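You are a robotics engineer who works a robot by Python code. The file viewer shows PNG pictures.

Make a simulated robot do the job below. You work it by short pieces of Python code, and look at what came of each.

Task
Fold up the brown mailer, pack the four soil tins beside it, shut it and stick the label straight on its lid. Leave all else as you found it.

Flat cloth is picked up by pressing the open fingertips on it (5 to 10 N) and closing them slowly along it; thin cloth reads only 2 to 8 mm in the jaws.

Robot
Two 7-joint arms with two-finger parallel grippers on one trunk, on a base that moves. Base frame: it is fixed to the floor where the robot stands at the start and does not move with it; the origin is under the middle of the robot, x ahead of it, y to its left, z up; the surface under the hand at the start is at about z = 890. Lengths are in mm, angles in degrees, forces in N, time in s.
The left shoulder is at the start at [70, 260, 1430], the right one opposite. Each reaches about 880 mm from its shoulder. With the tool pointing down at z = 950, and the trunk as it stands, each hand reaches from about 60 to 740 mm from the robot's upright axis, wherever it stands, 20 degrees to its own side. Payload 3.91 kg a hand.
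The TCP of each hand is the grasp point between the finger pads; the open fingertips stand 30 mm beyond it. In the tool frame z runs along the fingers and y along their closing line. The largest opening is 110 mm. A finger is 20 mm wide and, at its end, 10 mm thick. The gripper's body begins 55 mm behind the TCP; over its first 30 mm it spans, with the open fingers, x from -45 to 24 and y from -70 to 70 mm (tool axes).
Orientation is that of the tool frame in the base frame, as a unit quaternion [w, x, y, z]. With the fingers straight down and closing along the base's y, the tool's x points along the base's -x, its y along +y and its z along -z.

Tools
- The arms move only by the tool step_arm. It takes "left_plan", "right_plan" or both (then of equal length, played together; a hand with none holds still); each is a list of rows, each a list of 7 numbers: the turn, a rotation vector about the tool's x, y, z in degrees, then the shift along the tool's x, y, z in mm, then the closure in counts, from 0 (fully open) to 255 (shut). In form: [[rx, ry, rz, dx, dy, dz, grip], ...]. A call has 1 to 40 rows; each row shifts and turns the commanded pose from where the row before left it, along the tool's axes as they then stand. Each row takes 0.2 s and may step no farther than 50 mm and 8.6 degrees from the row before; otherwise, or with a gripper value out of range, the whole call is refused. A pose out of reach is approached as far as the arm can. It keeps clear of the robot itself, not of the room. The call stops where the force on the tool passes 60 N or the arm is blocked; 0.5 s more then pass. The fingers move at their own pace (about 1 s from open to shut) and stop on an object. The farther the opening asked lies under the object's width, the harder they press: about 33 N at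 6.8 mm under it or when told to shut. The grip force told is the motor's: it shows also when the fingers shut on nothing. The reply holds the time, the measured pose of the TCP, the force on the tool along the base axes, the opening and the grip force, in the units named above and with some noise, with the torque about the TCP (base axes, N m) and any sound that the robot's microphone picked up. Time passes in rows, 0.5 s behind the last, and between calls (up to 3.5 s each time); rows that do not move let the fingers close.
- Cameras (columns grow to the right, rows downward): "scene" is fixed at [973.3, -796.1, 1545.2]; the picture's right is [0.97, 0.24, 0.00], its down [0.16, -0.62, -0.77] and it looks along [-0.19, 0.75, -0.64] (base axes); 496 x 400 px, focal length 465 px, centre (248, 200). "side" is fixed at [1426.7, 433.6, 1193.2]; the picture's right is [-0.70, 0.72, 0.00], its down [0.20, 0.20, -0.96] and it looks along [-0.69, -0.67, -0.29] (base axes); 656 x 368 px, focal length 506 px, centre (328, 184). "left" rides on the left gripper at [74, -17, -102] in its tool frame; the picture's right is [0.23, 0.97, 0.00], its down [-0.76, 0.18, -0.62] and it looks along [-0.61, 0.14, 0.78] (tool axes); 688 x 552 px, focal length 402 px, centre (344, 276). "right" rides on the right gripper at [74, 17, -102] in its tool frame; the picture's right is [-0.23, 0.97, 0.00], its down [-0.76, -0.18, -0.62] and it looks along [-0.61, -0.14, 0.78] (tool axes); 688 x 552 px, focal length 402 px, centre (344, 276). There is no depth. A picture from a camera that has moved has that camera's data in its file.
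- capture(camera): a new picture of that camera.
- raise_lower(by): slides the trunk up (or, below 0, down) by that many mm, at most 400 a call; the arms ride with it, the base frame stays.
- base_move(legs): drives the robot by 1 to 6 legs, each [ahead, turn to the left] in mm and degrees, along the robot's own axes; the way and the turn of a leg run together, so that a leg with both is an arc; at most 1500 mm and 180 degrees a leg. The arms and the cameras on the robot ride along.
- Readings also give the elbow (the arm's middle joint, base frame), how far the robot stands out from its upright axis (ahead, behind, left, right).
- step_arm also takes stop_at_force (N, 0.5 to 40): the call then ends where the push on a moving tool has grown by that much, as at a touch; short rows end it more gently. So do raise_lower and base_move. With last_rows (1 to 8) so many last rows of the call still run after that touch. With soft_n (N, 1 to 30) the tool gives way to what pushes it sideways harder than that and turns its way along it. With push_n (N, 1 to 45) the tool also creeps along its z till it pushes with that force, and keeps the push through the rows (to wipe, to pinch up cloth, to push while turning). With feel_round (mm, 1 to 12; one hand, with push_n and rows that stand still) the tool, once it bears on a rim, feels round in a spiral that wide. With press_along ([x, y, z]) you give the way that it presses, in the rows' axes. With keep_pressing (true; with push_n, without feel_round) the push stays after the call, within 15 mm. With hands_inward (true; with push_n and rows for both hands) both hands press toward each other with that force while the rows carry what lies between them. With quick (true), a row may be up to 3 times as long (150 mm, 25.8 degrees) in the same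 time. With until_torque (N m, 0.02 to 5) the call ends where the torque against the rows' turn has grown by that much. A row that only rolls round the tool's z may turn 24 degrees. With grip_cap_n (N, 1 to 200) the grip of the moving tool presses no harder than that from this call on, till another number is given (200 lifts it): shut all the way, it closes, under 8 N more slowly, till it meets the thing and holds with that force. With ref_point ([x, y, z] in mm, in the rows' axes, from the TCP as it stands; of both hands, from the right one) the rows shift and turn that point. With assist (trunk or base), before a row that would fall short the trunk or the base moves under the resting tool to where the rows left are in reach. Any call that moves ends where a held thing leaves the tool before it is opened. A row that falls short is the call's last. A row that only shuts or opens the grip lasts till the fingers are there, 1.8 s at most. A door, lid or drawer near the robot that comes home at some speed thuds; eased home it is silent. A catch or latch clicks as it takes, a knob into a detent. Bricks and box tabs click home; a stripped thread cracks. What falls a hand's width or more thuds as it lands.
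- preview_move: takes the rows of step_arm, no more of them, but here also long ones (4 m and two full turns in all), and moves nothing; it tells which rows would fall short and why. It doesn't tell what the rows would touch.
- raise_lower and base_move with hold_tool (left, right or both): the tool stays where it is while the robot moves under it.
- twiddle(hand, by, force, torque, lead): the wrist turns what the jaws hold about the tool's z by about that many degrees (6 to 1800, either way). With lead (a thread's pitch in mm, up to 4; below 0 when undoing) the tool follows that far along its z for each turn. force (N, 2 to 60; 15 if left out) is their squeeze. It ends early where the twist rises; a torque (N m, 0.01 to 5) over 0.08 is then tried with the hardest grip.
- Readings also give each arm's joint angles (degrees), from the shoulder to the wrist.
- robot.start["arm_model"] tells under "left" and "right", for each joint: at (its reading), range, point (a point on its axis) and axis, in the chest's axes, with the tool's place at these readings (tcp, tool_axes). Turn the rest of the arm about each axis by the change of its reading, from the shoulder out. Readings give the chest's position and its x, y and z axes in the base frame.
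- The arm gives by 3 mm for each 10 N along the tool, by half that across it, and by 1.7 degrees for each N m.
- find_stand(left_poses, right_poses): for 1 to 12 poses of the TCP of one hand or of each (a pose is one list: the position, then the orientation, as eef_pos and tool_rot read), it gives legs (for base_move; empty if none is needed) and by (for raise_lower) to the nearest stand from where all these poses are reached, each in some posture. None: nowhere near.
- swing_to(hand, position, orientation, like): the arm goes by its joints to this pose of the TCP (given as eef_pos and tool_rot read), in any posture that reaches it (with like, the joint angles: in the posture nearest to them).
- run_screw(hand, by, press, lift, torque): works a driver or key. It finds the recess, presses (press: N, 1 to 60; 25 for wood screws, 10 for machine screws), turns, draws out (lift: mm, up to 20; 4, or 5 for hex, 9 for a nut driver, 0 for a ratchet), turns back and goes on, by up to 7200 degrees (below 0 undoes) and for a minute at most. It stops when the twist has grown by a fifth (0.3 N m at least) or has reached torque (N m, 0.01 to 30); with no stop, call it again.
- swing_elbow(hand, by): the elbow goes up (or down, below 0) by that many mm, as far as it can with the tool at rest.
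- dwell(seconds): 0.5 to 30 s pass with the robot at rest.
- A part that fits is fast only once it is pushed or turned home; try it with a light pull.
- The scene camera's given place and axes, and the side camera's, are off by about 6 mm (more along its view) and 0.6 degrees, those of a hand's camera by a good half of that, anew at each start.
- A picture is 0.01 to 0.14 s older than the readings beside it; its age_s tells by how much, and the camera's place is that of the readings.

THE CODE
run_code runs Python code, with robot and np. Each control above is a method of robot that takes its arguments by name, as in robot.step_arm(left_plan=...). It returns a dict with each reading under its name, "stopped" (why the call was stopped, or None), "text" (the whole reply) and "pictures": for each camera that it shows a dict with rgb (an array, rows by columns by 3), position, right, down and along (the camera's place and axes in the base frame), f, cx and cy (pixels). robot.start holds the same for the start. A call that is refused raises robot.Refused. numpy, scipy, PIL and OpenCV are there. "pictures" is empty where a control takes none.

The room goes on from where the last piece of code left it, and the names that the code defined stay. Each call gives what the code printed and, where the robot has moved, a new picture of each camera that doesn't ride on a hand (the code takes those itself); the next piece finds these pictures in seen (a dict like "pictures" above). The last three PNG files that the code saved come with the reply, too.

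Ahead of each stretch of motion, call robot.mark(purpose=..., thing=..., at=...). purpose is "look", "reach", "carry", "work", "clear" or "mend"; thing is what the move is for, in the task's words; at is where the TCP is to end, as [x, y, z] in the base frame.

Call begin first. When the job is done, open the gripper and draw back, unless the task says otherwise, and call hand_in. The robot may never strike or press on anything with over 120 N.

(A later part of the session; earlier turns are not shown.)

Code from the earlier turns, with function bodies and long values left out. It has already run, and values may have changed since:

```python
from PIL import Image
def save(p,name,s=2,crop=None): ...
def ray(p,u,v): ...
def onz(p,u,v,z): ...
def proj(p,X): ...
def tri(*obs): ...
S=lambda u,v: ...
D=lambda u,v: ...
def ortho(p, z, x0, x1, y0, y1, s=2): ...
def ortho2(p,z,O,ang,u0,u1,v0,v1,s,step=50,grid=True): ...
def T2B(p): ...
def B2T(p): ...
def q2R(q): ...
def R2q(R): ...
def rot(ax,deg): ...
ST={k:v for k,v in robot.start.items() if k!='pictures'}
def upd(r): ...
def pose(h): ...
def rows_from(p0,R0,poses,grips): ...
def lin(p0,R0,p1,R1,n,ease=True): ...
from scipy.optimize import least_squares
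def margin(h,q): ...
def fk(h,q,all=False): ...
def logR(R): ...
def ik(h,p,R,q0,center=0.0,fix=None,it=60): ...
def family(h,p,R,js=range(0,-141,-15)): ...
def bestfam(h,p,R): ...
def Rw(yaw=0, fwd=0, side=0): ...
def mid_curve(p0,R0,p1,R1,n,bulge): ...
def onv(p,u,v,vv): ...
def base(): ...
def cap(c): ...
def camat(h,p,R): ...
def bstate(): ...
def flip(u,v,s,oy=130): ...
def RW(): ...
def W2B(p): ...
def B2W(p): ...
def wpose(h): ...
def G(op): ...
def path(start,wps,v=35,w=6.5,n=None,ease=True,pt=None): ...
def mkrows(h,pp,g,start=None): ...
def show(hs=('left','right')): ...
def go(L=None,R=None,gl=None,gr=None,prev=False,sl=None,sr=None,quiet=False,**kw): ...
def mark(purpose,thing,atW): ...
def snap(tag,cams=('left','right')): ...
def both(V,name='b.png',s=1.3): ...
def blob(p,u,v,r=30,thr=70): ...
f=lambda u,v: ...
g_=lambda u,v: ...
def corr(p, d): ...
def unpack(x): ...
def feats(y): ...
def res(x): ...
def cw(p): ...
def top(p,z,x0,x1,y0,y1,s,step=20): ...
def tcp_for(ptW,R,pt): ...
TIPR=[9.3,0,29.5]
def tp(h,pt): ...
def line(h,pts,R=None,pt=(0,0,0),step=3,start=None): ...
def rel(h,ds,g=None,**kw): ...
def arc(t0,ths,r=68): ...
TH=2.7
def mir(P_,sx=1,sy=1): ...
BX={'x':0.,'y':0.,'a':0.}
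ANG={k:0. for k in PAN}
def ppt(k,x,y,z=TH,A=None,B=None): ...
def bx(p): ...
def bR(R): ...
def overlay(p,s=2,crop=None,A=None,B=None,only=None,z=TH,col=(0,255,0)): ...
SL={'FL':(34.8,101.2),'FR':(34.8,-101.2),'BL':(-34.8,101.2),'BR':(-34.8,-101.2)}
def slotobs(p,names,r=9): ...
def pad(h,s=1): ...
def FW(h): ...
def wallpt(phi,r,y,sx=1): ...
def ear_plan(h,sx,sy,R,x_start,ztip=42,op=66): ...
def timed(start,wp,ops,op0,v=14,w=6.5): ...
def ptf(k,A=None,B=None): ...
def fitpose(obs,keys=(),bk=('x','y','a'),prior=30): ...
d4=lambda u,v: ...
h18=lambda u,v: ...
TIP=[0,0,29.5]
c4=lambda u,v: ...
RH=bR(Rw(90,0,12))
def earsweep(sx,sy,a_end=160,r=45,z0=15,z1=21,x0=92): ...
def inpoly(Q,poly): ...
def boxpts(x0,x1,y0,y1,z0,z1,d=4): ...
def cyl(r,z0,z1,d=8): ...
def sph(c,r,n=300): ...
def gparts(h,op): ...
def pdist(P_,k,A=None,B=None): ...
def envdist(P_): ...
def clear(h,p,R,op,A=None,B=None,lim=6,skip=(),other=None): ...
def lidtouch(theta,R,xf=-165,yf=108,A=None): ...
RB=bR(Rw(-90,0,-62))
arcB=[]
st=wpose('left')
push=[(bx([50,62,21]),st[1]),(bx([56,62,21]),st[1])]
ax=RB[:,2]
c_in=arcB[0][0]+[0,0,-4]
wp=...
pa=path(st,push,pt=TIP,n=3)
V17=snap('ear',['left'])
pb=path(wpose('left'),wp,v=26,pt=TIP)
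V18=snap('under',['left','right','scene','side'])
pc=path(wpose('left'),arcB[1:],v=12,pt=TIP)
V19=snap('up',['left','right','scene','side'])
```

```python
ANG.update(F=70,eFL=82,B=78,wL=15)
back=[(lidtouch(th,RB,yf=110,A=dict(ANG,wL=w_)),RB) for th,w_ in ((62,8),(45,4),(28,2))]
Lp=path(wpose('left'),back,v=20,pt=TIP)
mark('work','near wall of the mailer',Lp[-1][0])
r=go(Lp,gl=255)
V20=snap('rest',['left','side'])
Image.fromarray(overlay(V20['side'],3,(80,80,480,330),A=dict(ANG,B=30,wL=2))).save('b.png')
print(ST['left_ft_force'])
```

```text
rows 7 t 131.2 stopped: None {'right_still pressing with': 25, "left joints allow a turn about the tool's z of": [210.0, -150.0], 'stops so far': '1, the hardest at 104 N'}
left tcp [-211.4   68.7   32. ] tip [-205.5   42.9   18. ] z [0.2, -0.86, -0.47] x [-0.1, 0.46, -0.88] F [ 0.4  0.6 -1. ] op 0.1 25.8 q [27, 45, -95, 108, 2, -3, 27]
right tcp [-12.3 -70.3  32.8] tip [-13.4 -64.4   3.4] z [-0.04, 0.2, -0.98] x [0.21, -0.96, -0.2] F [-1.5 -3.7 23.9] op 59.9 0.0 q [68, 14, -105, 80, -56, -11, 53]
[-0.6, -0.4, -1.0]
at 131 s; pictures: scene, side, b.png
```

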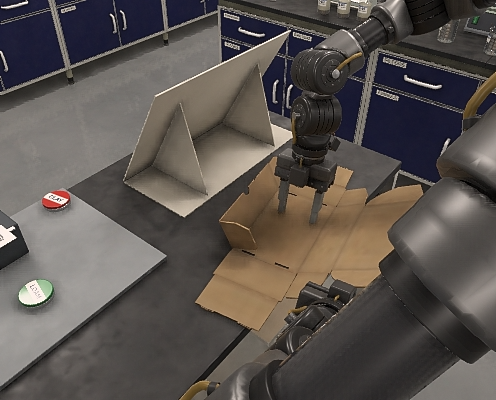

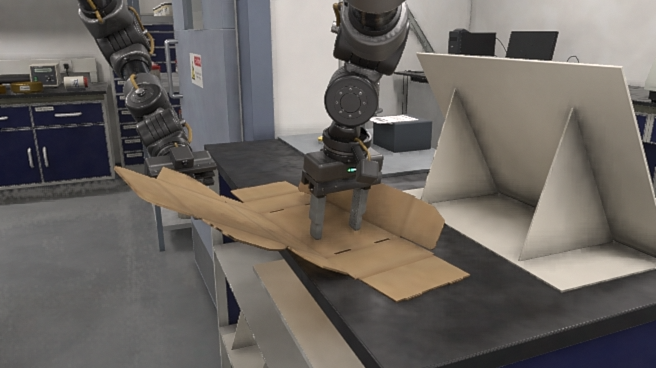

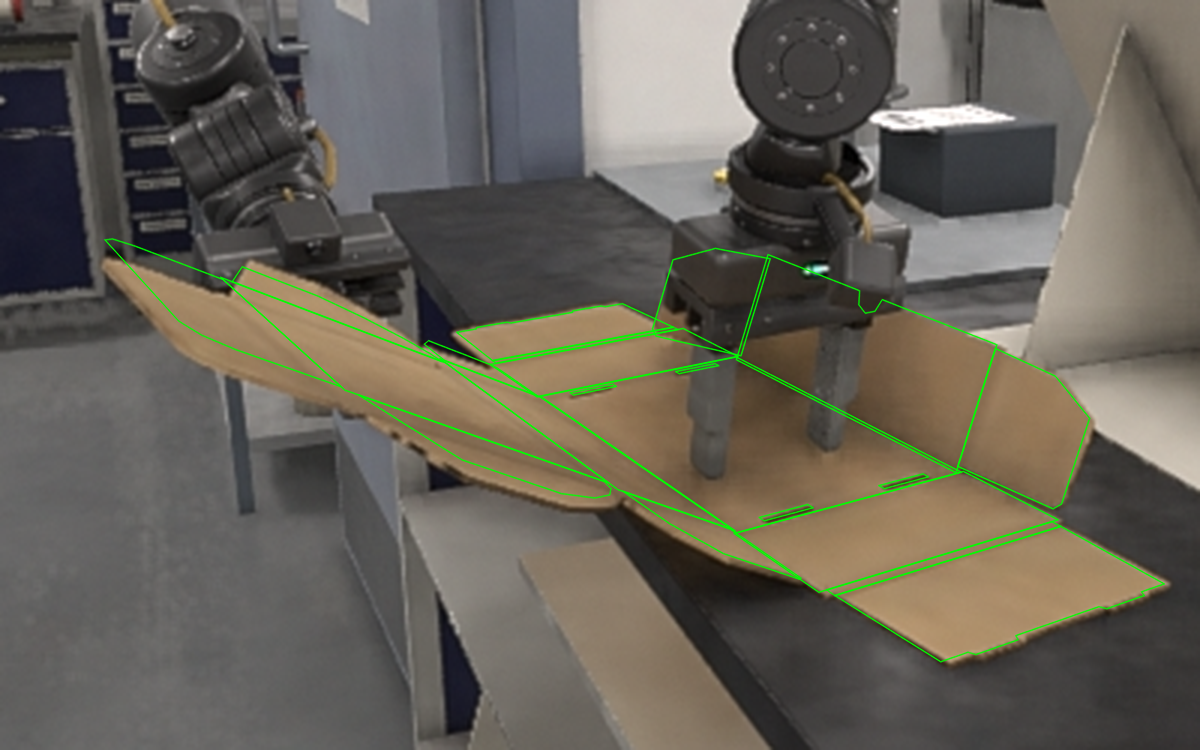

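```python
ANG.update(B=26,wL=4)
st=wpose('right');st=(st[0]+[0.5,1,-9],st[1]);c=tp('right',TIPR)
tgt=bx([0,-212,6.5])
mark('work','right side flap of the mailer',tcp_for(tgt,RH,TIPR))
Rp=path(st,[(c+[0,0,9],RH),(bx([-3,-80,20]),RH),(bx([0,-185,20]),RH),(tgt,RH)],v=30,pt=TIPR)
r=go(None,Rp,gr=G(74),sr=st,quiet=True);print(tp('right',TIPR),tgt)
r=rel('right',[[0,0,0]]*3,push_n=25,along=[0,0,-1],keep_pressing=True);print(tp('right',TIPR))
V21=snap('hold',['left','right','side','scene'])
def lidtouch(theta,R,xf=-165,yf=108,A=None,ks=('wL','lid','B','eBL')):
    A=dict(ANG if A is None else A,B=theta)
    Rk,t=ptf('lid' if xf<-134.5 else 'B',A);n=-Rk[:,2];q=Rk@np.array([xf,yf,0])+t
    F_=np.vstack([gparts('left',0)[k] for k in ('f+','f-')])
    for D in np.arange(60,0,-1.0):
        p=q+n*D-R@TIP;P_=F_@R.T+p
        if min(pdist(P_,k,A).min() for k in ks)<0.5: return q+n*D
fitpose(slotobs(V21['side'],['FR','BR'],14)+slotobs(V21['scene'],['FL','BL']))
arc2=[];hold=('right',*wpose('right'),74)
for th,xf,yf,tl,fw_,wl,eb in ((45,-165,108,62,0,6,0),(65,-163,104,62,0,8,0),(85,-158,98,60,0,6,0),(105,-146,90,54,4,4,0),(120,-132,84,45,8,4,0),(135,-122,80,36,8,4,-8),(149,-119,80,30,8,4,-28)):
    R_=bR(Rw(-90,fw_,-tl));A=dict(ANG,wL=wl,eBL=eb,eBR=eb,lid=(0 if th<140 else -15))
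    c=lidtouch(th,R_,xf,yf,A);arc2.append((c,R_));A['B']=th
    print(th,c,clear('left',c-R_@TIP,R_,0,A=A,other=hold),clear('right',*wpose('right'),74,A=A,skip=('iR','table')))
pd_=path(wpose('left'),arc2,v=12,w=4,pt=TIP);print(len(pd_))
r=go(pd_,gl=255,prev=True)
```

```text
rows 8 t 133.2 stopped: None {"right joints allow a turn about the tool's z of": [150.0, -220.0], 'stops so far': '1, the hardest at 104 N'}
[  27.2 -235.6    4.9] [  28.  -232.7    6.5]
rows 3 t 134.0 stopped: None {'left_mean force': [-0.22, -0.01, 0.25], 'right_mean force': [1.18, 0.95, 10.84], 'right_still pressing with': 25, "right joints allow a turn about the tool's z of": [150.0, -220.0], 'stops so far': '1, the hardest at 104 N'}
left tcp [-211.1   69.6   31.4] tip [-205.3   43.7   17.4] z [0.19, -0.86, -0.47] x [-0.1, 0.46, -0.88] F [ 0.  -0.1  0.6] op 0.1 25.6 q [27, 45, -95, 108, 2, -3, 27]
right tcp [  27.5 -231.1   32.4] tip [  26.2 -225.     3.1] z [-0.04, 0.21, -0.98] x [0.22, -0.95, -0.21] F [-1.9 -2.4 24.8] op 73.9 0.1 q [70, 31, -107, 79, -53, -2, 35]
[  28.3 -233.9    1.6]
pose {'x': -14.3, 'y': -21.6, 'a': 15.8} res [-3.9  6.3  3.9 -2.8 -0.5  1.1 -0.3 -0.5]
45 [-196.6   39.2   48.5] [('f+', 'wL', 0.1), ('body', 'wL', 6.0)] []
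65 [-167.7   43.2   78.5] [('f+', 'wL', 0.3), ('body', 'wL', 2.0)] []
85 [-128.8   47.9   91.5] [('f+', 'wL', -0.1), ('body', 'wL', -0.8)] []
105 [-94.8  49.2  82.1] [('f+', 'lid', 1.0), ('f+', 'wL', 0.2), ('body', 'wL', -1.0)] []
120 [-79.2  47.4  64.7] [('f+', 'B', -0.2), ('f+', 'lid', 1.2), ('f+', 'wL', 3.1), ('body', 'wL', -0.8)] []
135 [-69.2  46.   49. ] [('f+', 'B', 0.1), ('f-', 'B', 5.5)] []
149 [-60.5  48.5  36.7] [('f+', 'B', 0.1), ('f-', 'B', 3.6)] []
23
PREVIEW 23 every row is in reach
at 134 s; pictures: scene, side
```

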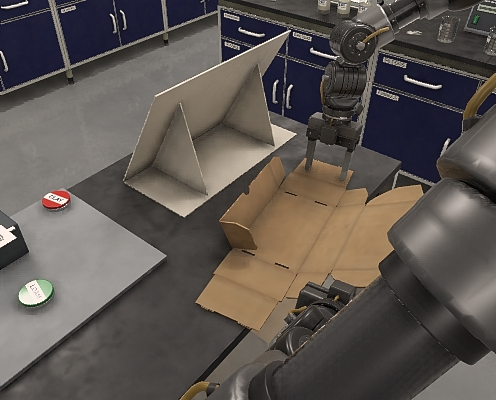

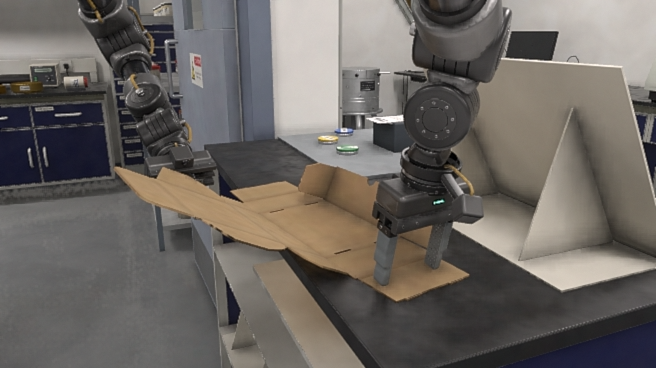

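```python
BX.update(x=-18.1,y=-25.8,a=12.6)
fitpose(slotobs(V21['side'],['BR'],14)+slotobs(V21['scene'],['FL','BL','FR','BR'],8))
Image.fromarray(overlay(V21['scene'],5,(180,140,440,340))).save('a.png')
arc2=[]
for th,xf,yf,tl,fw_,wl,eb in ((45,-165,112,62,0,6,0),(65,-163,112,62,2,8,0),(85,-158,110,62,8,6,0),(105,-146,102,56,16,4,0),(120,-132,92,46,20,4,0),(135,-122,84,36,14,4,-8),(149,-119,82,30,10,4,-28)):
    R_=bR(Rw(-90,fw_,-tl));A=dict(ANG,wL=wl,eBL=eb,eBR=eb,lid=(0 if th<140 else -15))
    c=lidtouch(th,R_,xf,yf,A);arc2.append((c,R_));A['B']=th
    print(th,c,clear('left',c-R_@TIP,R_,0,A=A,other=hold),clear('right',*wpose('right'),74,A=A,skip=('iR','table')))
pd_=path(wpose('left'),arc2,v=12,w=4,pt=TIP);print(len(pd_))
r=go(pd_,gl=255,prev=True)
```

```text
pose {'x': -18.1, 'y': -23.8, 'a': 13.5} res [-0.7 -1.5  0.5  0.2 -0.2 -0.3 -0.1 -0.6  0.1 -0.6]
45 [-197.4   48.3   49.9] [('f+', 'wL', 0.3)] []
65 [-168.    55.4   79.8] [('f+', 'wL', 0.1)] []
85 [-127.8   63.    91.9] [('f+', 'wL', -0.5)] []
105 [-97.6  62.   81.8] [('f+', 'lid', 6.0), ('f+', 'wL', -0.0), ('body', 'wL', 2.8)] []
120 [-82.1  55.5  64.7] [('f+', 'B', 0.0), ('f+', 'lid', 1.4), ('f+', 'eBL', 5.5), ('f+', 'wL', 1.9), ('f-', 'B', 5.8)] []
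135 [-70.5  50.   48.3] [('f+', 'B', -0.4), ('f-', 'B', 4.2)] []
149 [-62.   50.   36.7] [('f+', 'B', 0.3), ('f-', 'B', 3.6)] []
24
PREVIEW 24 every row is in reach
at 134 s; pictures: scene, side, a.png
```

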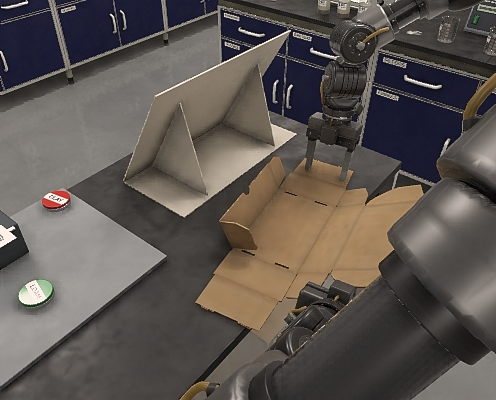

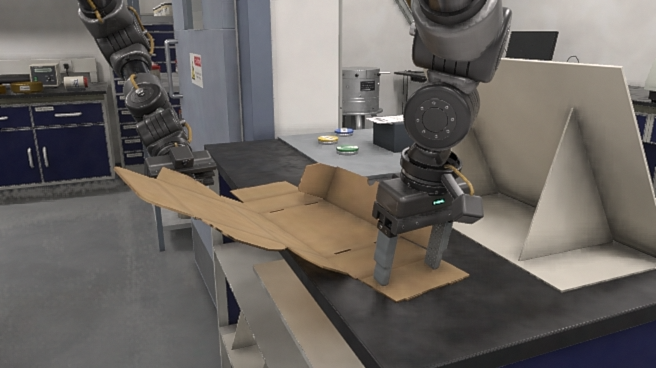

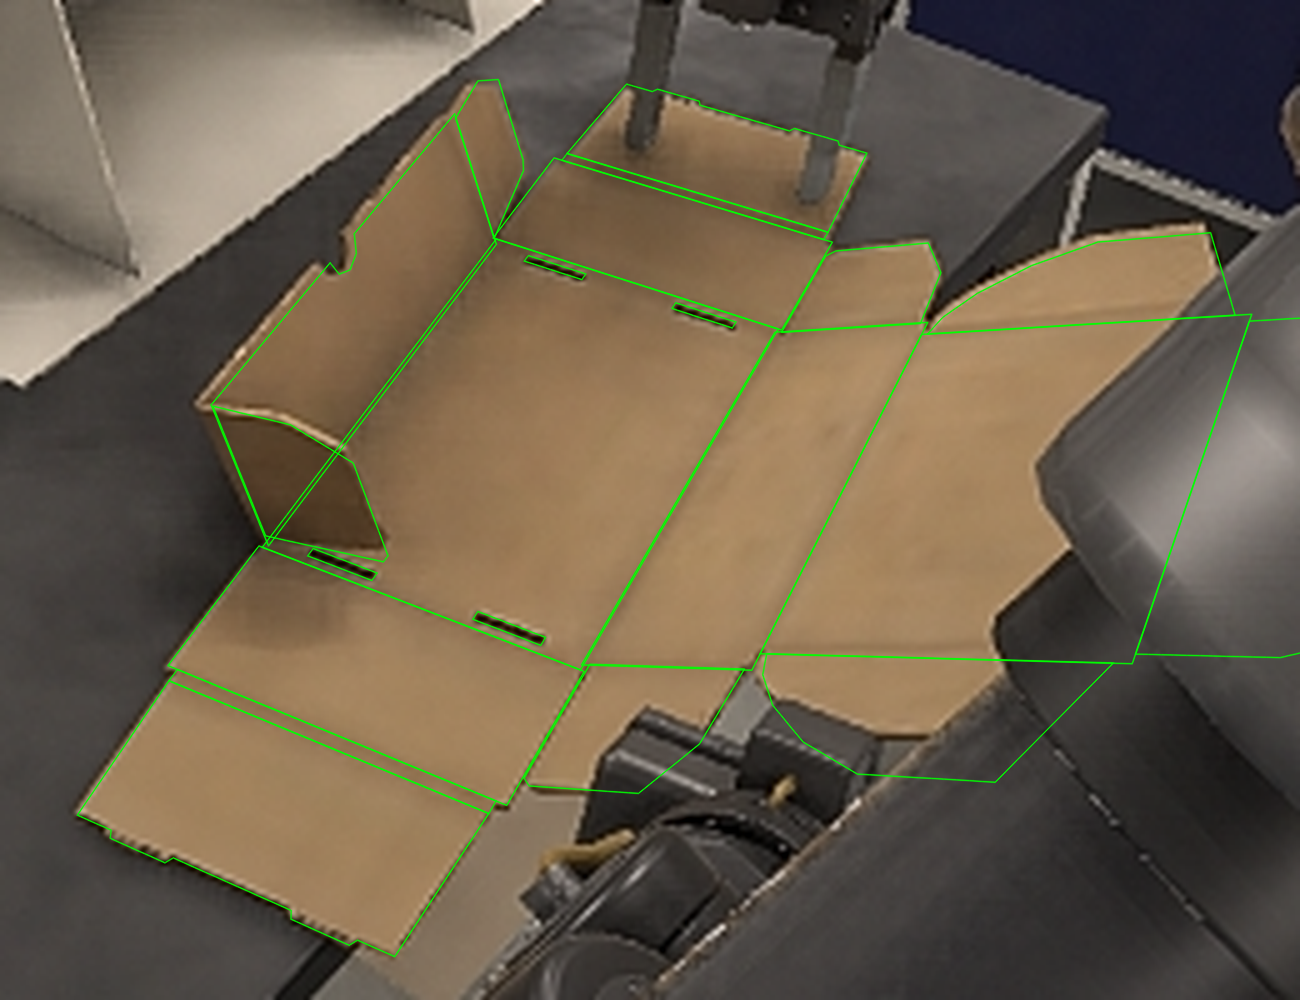

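```python
mark('work','near wall of the mailer',pd_[-1][0])
r=go(path(wpose('left'),arc2[:3],v=14,w=4,pt=TIP),gl=255,stop_at_force=7)
V22=snap('up',['left','right','scene','side'])
Image.fromarray(overlay(V22['side'],3.5,(180,30,480,330),A=dict(ANG,B=80))).save('b.png');both(V22,'a.png')
```

```text
rows 11 t 139.1 stopped: None {'right_still pressing with': 25, "left joints allow a turn about the tool's z of": [210.0, -140.0], 'stops so far': '1, the hardest at 104 N'}
left tcp [-137.4   89.   108.1] tip [-129.4   63.6   94.2] z [0.26, -0.85, -0.46] x [0.01, 0.48, -0.88] F [-4.   2.   1.2] op 0.1 26.0 q [37, 50, -92, 116, -4, -8, 31]
right tcp [  27.6 -231.    32.4] tip [  26.2 -225.     3. ] z [-0.05, 0.2, -0.98] x [0.22, -0.95, -0.21] F [-2.1 -2.6 25.3] op 73.9 0.1 q [70, 31, -107, 79, -53, -2, 35]
at 139 s; pictures: scene, side, b.png, a.png
```

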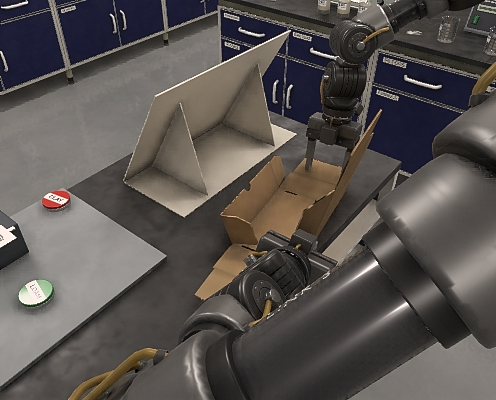

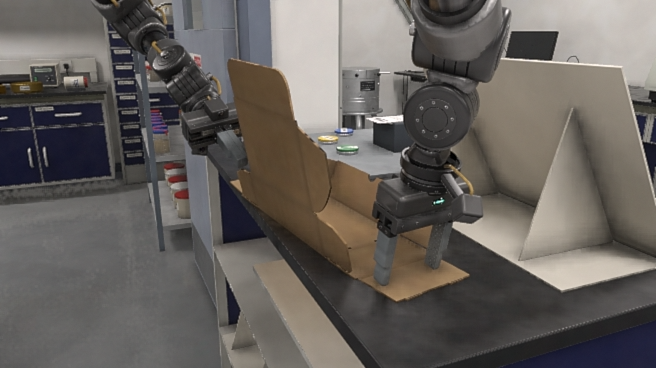

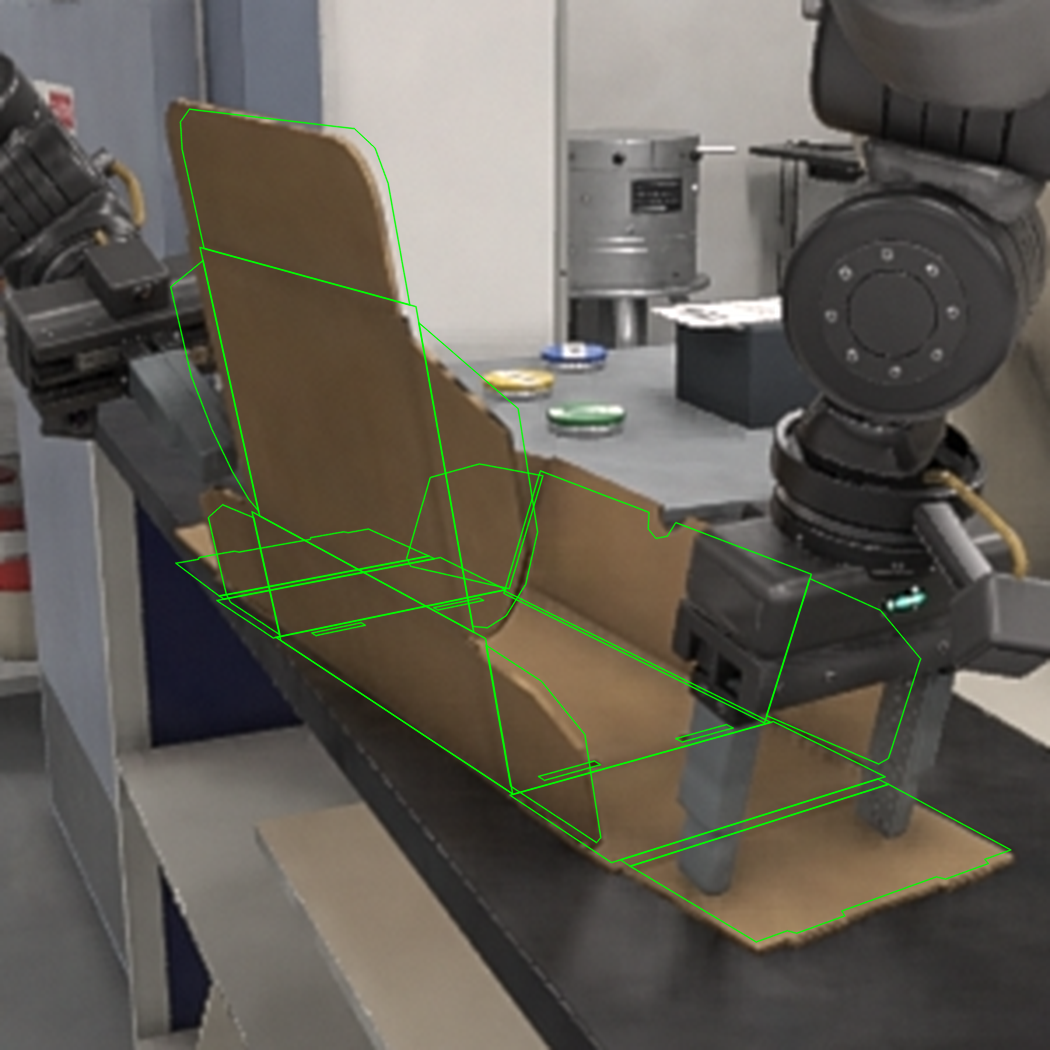

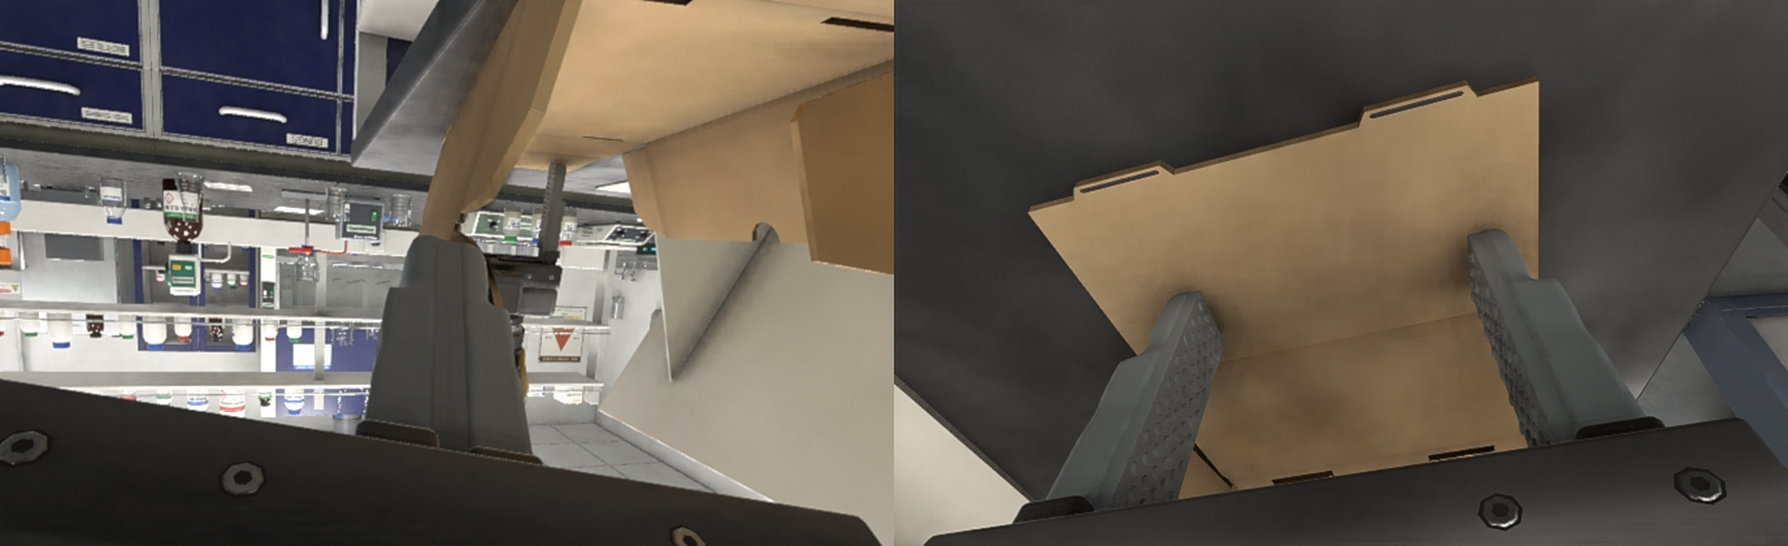

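```python
r=go(path(wpose('left'),arc2[3:6],v=10,w=4,pt=TIP),gl=255,stop_at_force=7)
V23=snap('up',['left','right','scene','side'])
Image.fromarray(overlay(V23['side'],3.5,(230,60,530,330),A=dict(ANG,B=133))).save('b.png');Image.fromarray(overlay(V23['left'],1.6,(0,0,688,420),A=dict(ANG,B=133))).save('a.png')
```

```text
rows 11 t 141.3 stopped: stopped in row 6 (left hand): the force on the tool changed by as much as was asked; the commanded pose now lies on the row's line, as far along as the tool got {'right_still pressing with': 25, "left joints allow a turn about the tool's z of": [200.0, -150.0], 'stops so far': '1, the hardest at 104 N', 'stopped in row 6 (left hand)': "the force on the tool changed by as much as was asked; the commanded pose now lies on the row's line, as far along as the tool got"}
left tcp [-109.1   88.2   99.2] tip [-98.5  65.3  83. ] z [0.35, -0.76, -0.54] x [0.08, 0.6, -0.8] F [-2.6  1.2  0. ] op 0.1 25.8 q [38, 47, -91, 116, -4, -18, 26]
right tcp [  27.6 -231.1   32.4] tip [  26.3 -225.     3. ] z [-0.05, 0.2, -0.98] x [0.22, -0.95, -0.21] F [-2.2 -3.2 25.2] op 73.9 0.1 q [70, 31, -107, 79, -53, -2, 35]
at 141 s; pictures: scene, side, b.png, a.png
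```

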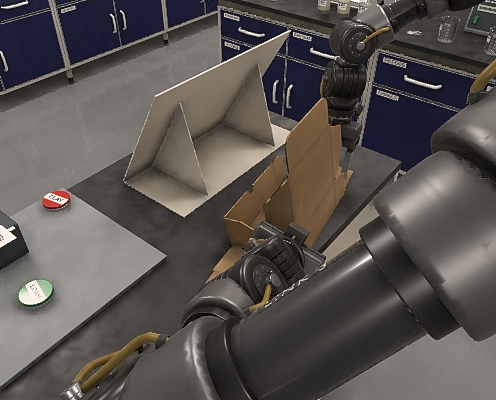

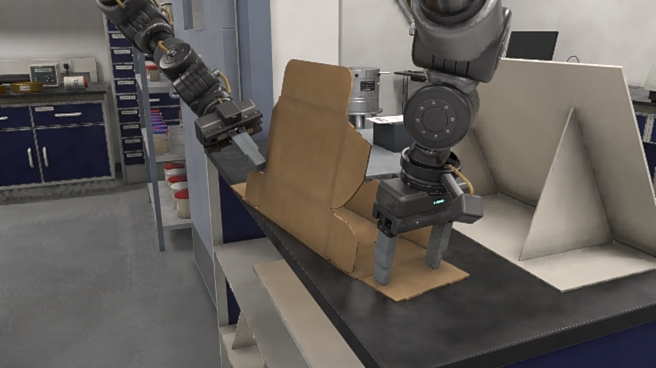

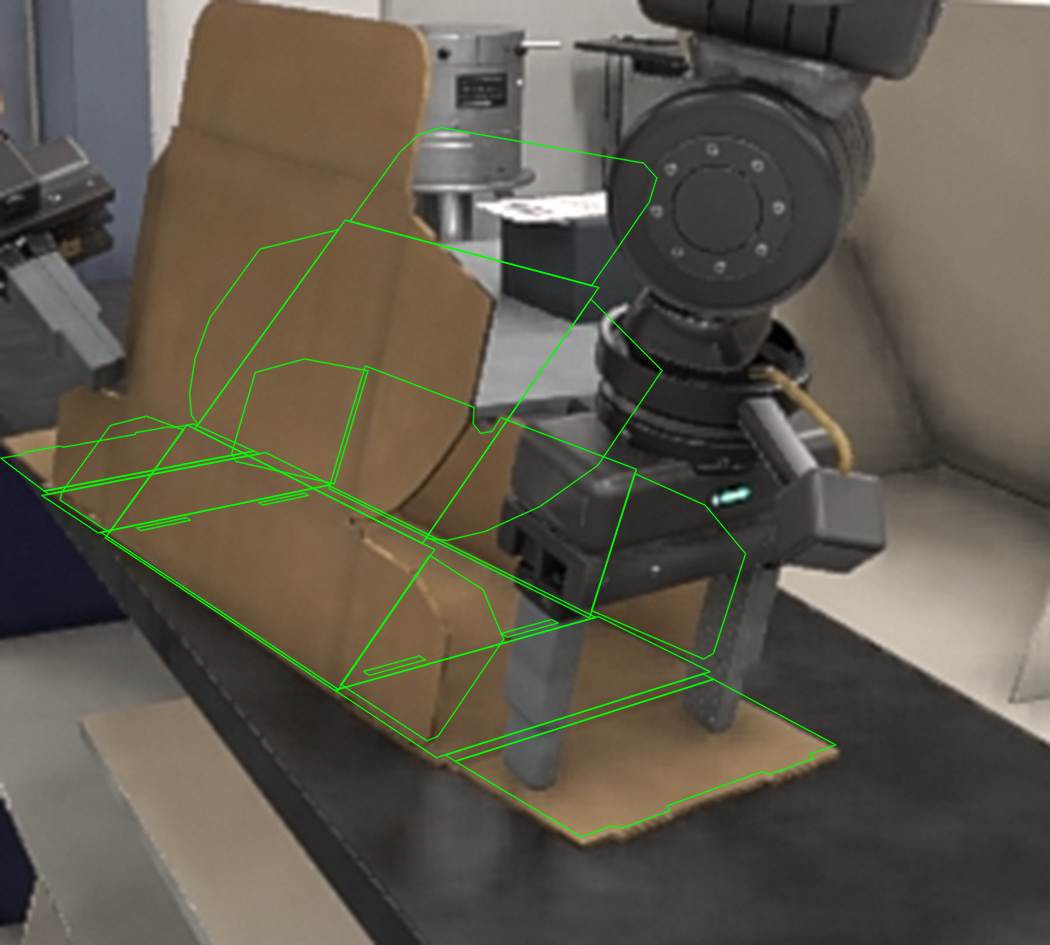

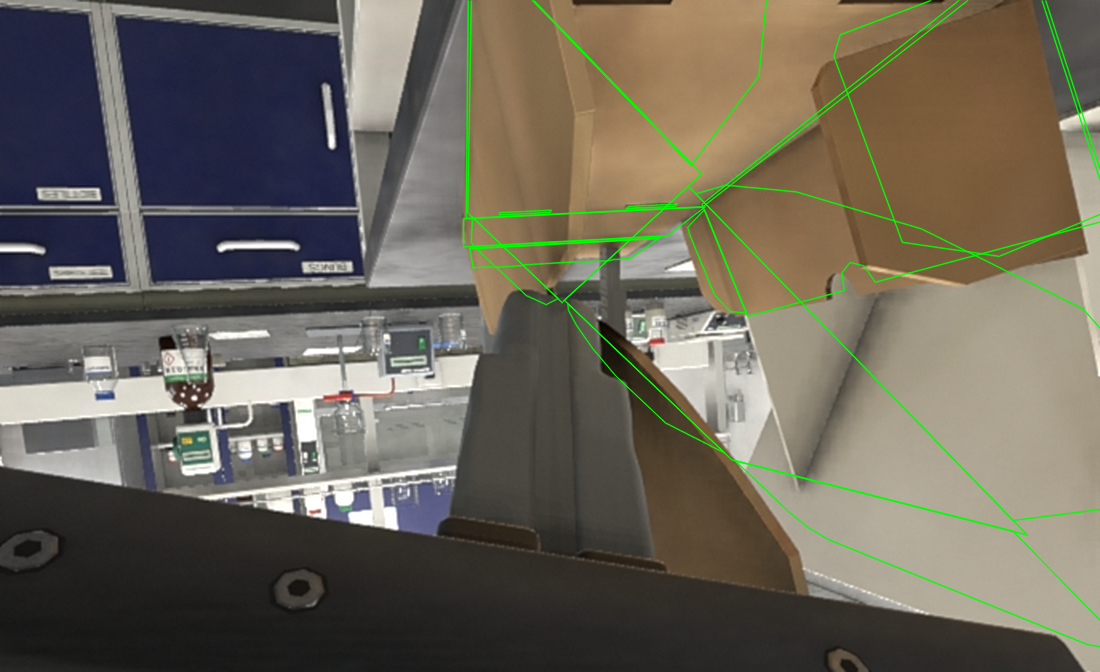

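```python
sd=V23['side'];sc=V23['scene'];l=V23['left']
save(sd,'a.png',9,crop=(225,120,325,220));save(l,'b.png',2.5,crop=(250,0,688,400));save(sc,'c.png',6,crop=(200,90,360,290))
```

```text
at 141 s; pictures: a.png, b.png, c.png
```

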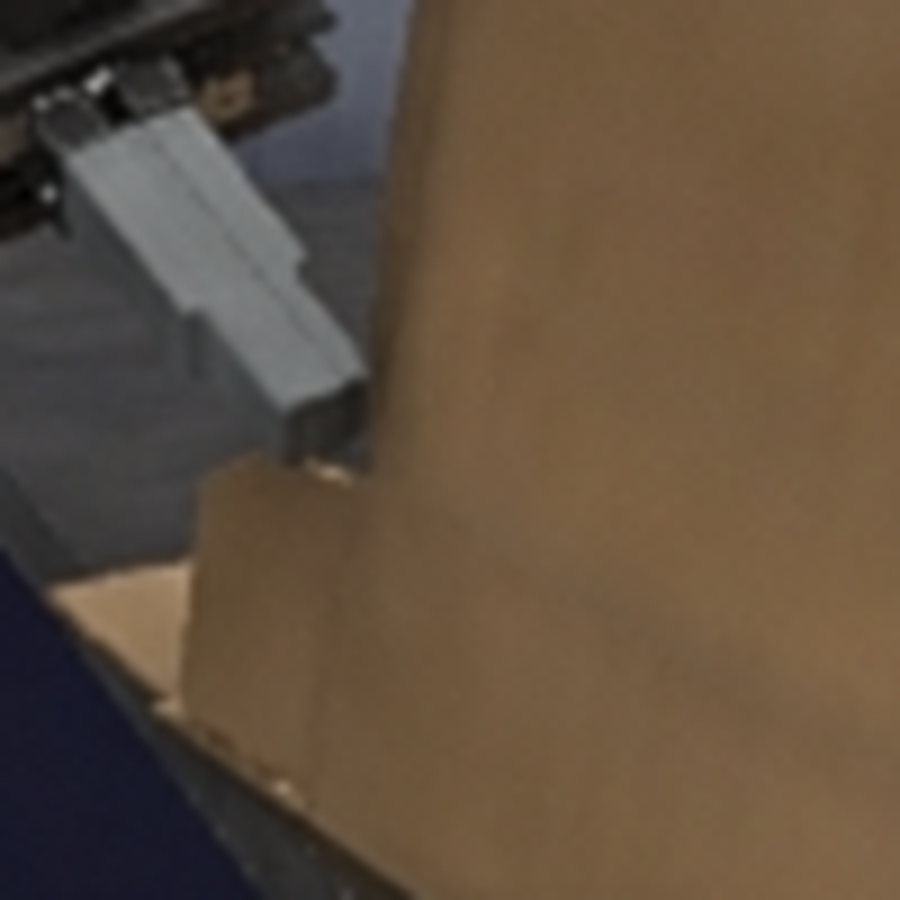

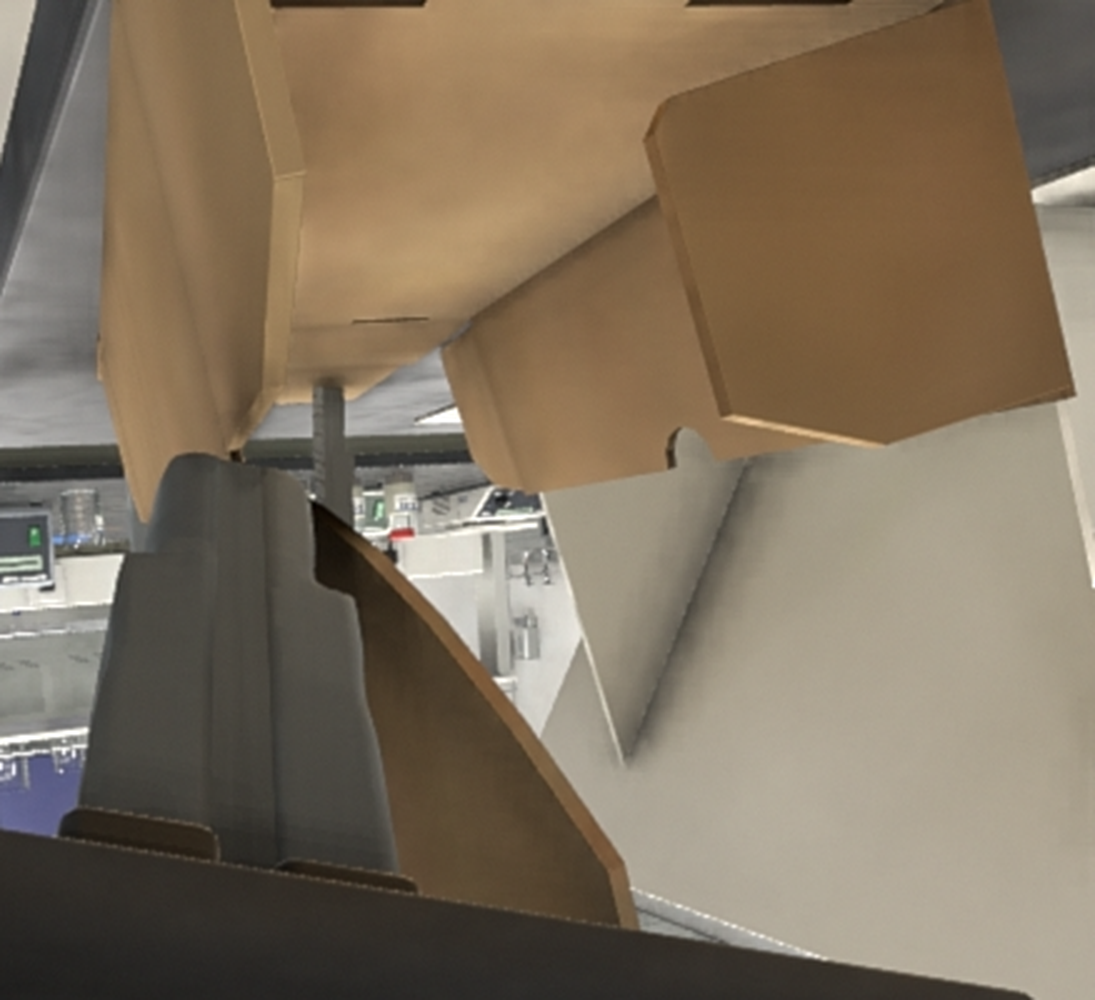

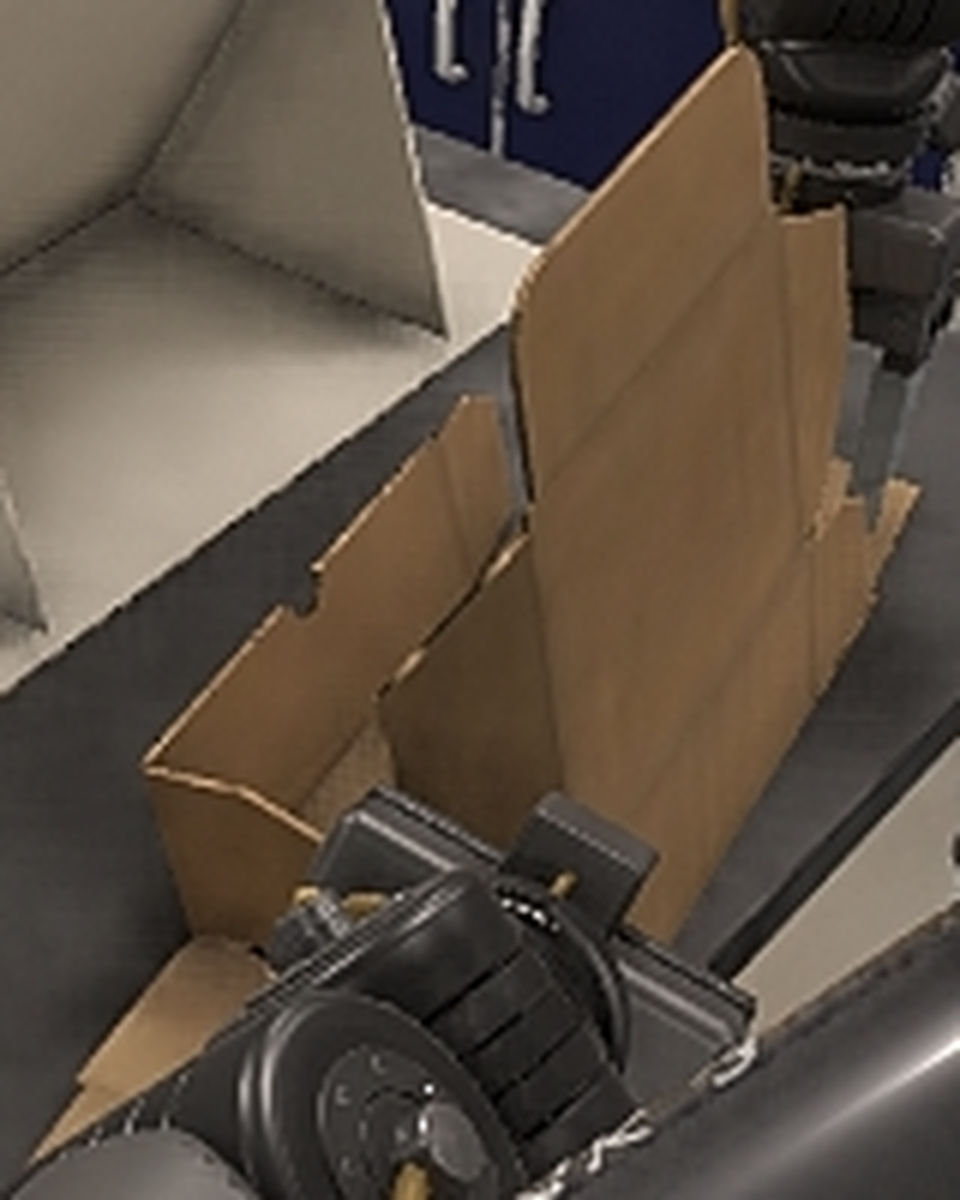

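```python
c6=lambda u,v:(200+u/6,90+v/6);l25=lambda u,v:(250+u/2.5,v/2.5)
ANG.update(B=97,lid=8,wL=25,wR=0,F=68,eFL=82,eBL=0,eFR=-10);BX.update(r=2,z=4,p=0)
obs=[(sc,'F',(133.5,105),c6(148,768)),(sc,'F',(133.5,10.5),c6(280,608)),(sc,'F',(133.5,-10.5),c6(316,570)),(sc,'eFR',(129,-142),c6(465,397)),(sc,'wL',(-237,156),c6(383,692)),(sc,'lid',(-264,96.5),c6(527,535)),(sc,'lid',(-264,-96.5),c6(777,214)),(sc,'wR',(-237,-156),c6(843,208)),(sc,'B',(-134.5,-100,0),c6(812,540)),
(l,'eFL',(116,166.5,0),l25(728,416)),(l,'eFL',(129,142,0),l25(888,444)),(l,'eFL',(131.5,104.5,0),l25(1074,395)),(l,'eBL',(-116,166.5,0),l25(276,177)),(l,'eBL',(-129,142,0),l25(264,395)),(l,'eBL',(-131.5,104.5,0),l25(230,450)),(l,'bot',SL['BR'],l25(391,320)),
(sd,'B',(-134.5,-105,0),(230+362/3.5,60+535/3.5)),(sd,'wR',(-237,-156,0),(230+493/3.5,60+298/3.5)),(sd,'lid',(-264,96.5,0),(230+172/3.5,60+130/3.5))]
fitpose(obs,keys=('F','eFL','B','lid','wL'),bk=('x','y','a','z','r','p'),prior=100)
Image.fromarray(overlay(l,2.2,(250,0,688,400))).save('a.png');Image.fromarray(overlay(sd,4,(220,50,480,310))).save('b.png')
Rk,t=ptf('B');print('tip in wall coords',(tp('left',TIP)-t)@Rk);print(clear('left',*wpose('left'),0))
```

```text
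pose {'x': 27.5, 'y': -5.7, 'a': 15.9, 'z': 14.8, 'r': 3.2, 'p': -3.8, 'F': 117.1, 'eFL': 163.4, 'B': 60.9, 'lid': 42.7, 'wL': 29.3} res [  3.1  -0.8   3.3  -1.6   1.2  -0.6  -3.8  -4.3   0.1  -0.1   3.8  -3.1  -2.7  -0.5  -5.4   0.8  -5.8   4.4  14.3 -11.8  -6.   -3.8   0.1  10.4   6.1   0.2
  -2.9  -1.9  -3.8  -1.7 -14.2   7.2   1.3   0.4   1.9   2.2  -5.4  -2.6]
tip in wall coords [-140.5  107.2    7.3]
[('f+', 'lid', 5.8), ('f+', 'eBL', 2.8), ('f+', 'wL', -1.3), ('f-', 'B', 5.5), ('f-', 'eBL', 2.5), ('f-', 'wL', 3.4)]
at 141 s; pictures: a.png, b.png
```

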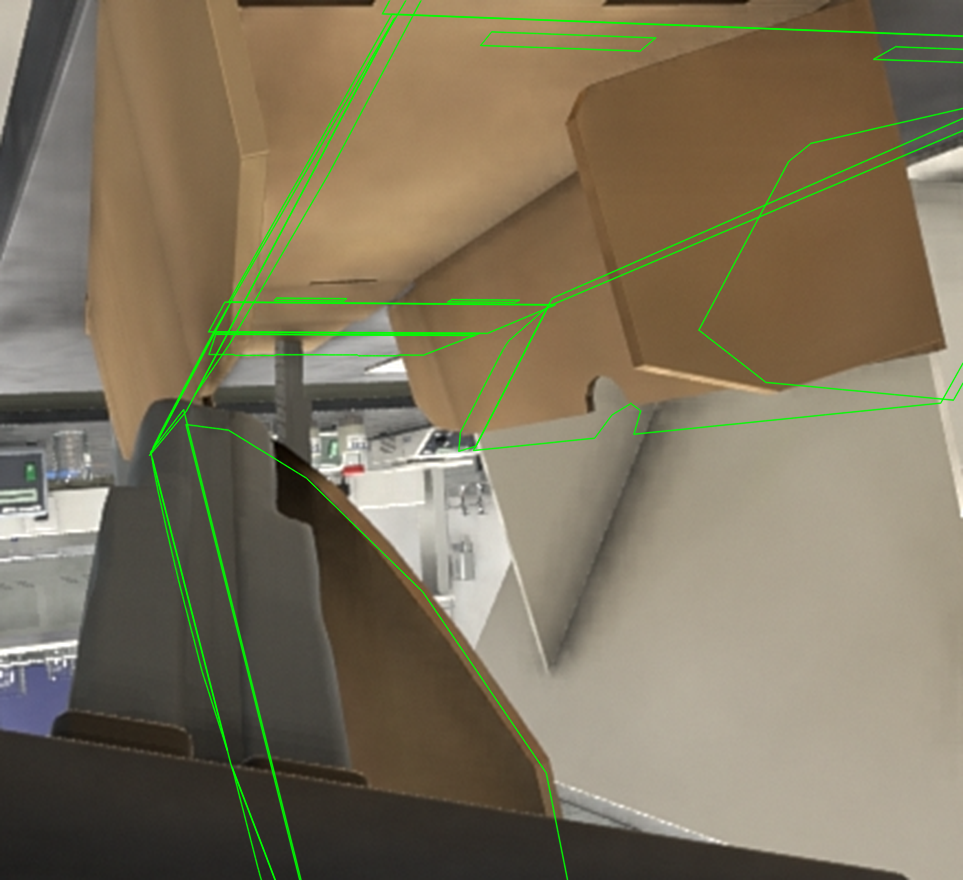

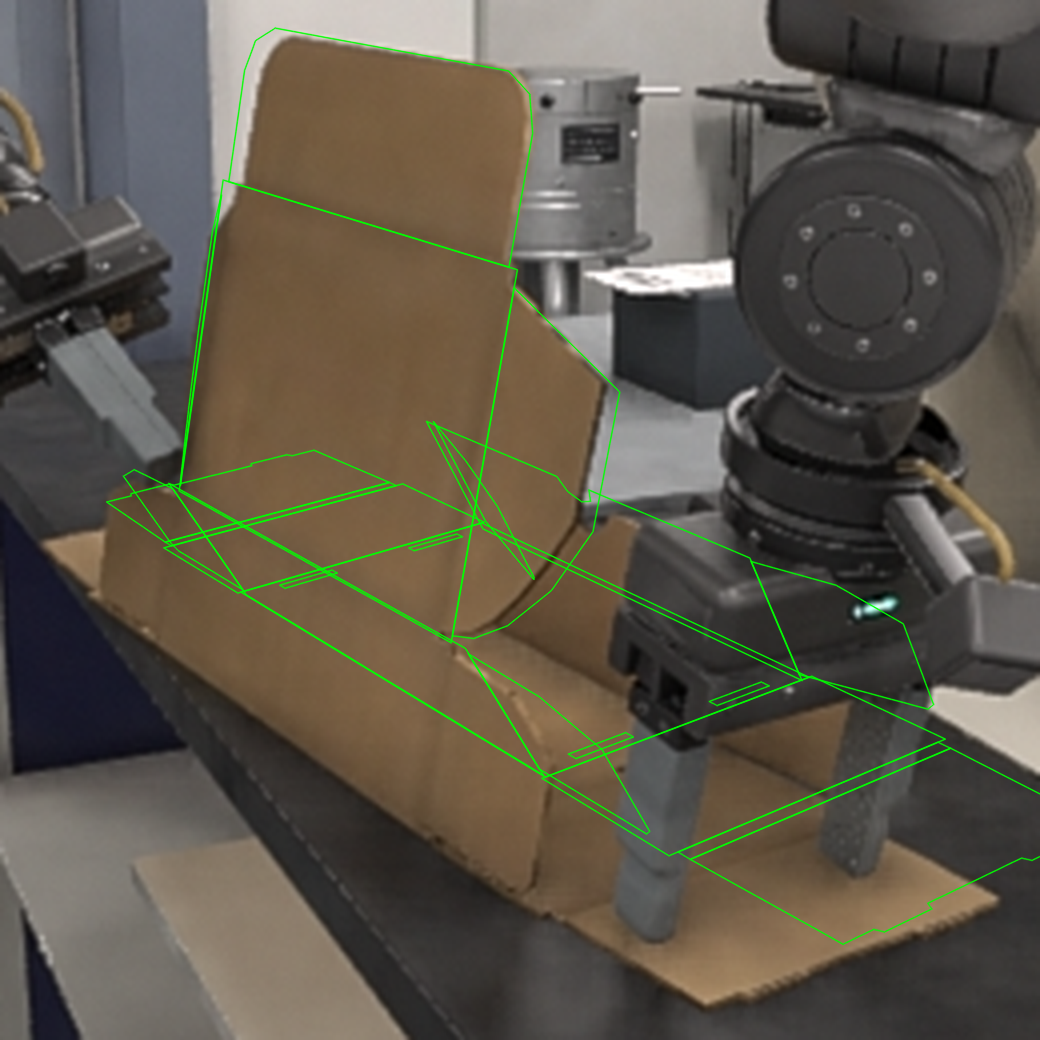

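```python
def fitpose(obs,keys=(),bk=('x','y','a'),prior=30,show_=True):
    nb=len(bk)
    def f(x):
        B=dict(BX);B.update(zip(bk,x[:nb]));A=dict(ANG);A.update(zip(keys,x[nb:]))
        r=[]
        for p,k,xy,uv in obs:
            c=p.get('_cw') or p.setdefault('_cw',cw(p));X=ppt(k,*xy,A=A,B=B) if len(xy)==3 else ppt(k,*xy,TH,A,B)
            r+=list((proj(c,X)-uv)*np.linalg.norm(X-c['position'])/c['f']/(1 if p['cam'] in('left','right') else 1.5))
        r+=[(x[i]-BX.get(k,0.))/prior for i,k in enumerate(bk)]+[(x[nb+i]-ANG[k])/40 for i,k in enumerate(keys)]
        return r
    s=least_squares(f,[BX.get(k,0.) for k in bk]+[ANG[k] for k in keys],loss='soft_l1',f_scale=1.0)
    BX.update(zip(bk,s.x[:nb]));ANG.update(zip(keys,s.x[nb:]))
    print('pose',dict(zip(list(bk)+list(keys),s.x.round(1).tolist())))
    if show_: print('res',np.linalg.norm(s.fun[:2*len(obs)].reshape(-1,2),axis=1).round(1))
ANG.update(B=97,lid=8,wL=25,wR=0,F=68,eFL=82,eBL=0,eFR=-10,oR=0);BX.update(x=-18.1,y=-23.8,a=13.5,r=2,z=4,p=0)
obs2=obs+[(sd,'iR',(60.5,-247.5),(220+997/4,50+900/4)),(sd,'iR',(-60.5,-247.5),(220+707/4,50+1000/4)),(sd,'B',(-66,-105,0),(220+415/4,50+815/4))]
fitpose(obs2,keys=('F','eFL','B','lid','wL','oR'),bk=('x','y','a','z','r'),prior=8)
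Image.fromarray(overlay(l,2.2,(250,0,688,400))).save('a.png');Image.fromarray(overlay(sd,4,(220,50,480,310))).save('b.png')
Rk,t=ptf('B');print('tip in wall coords',(tp('left',TIP)-t)@Rk);print(clear('left',*wpose('left'),0))
```

```text
pose {'x': -15.8, 'y': -22.6, 'a': 13.4, 'z': 2.2, 'r': 2.7, 'F': 75.5, 'eFL': 89.0, 'B': 97.7, 'lid': 3.0, 'wL': 18.9, 'oR': 2.6}
res [ 1.3  2.3  0.5  1.   0.5  5.6  2.3  1.3  3.2  0.9  0.3  4.4  0.5  0.4  1.  68.6  1.3  0.8  3.7  0.5  0.6  4.7]
tip in wall coords [-140.8  108.8   -3. ]
[('f+', 'eBL', 2.4), ('f+', 'wL', -0.9), ('f-', 'eBL', 2.4)]
at 141 s; pictures: a.png, b.png
```

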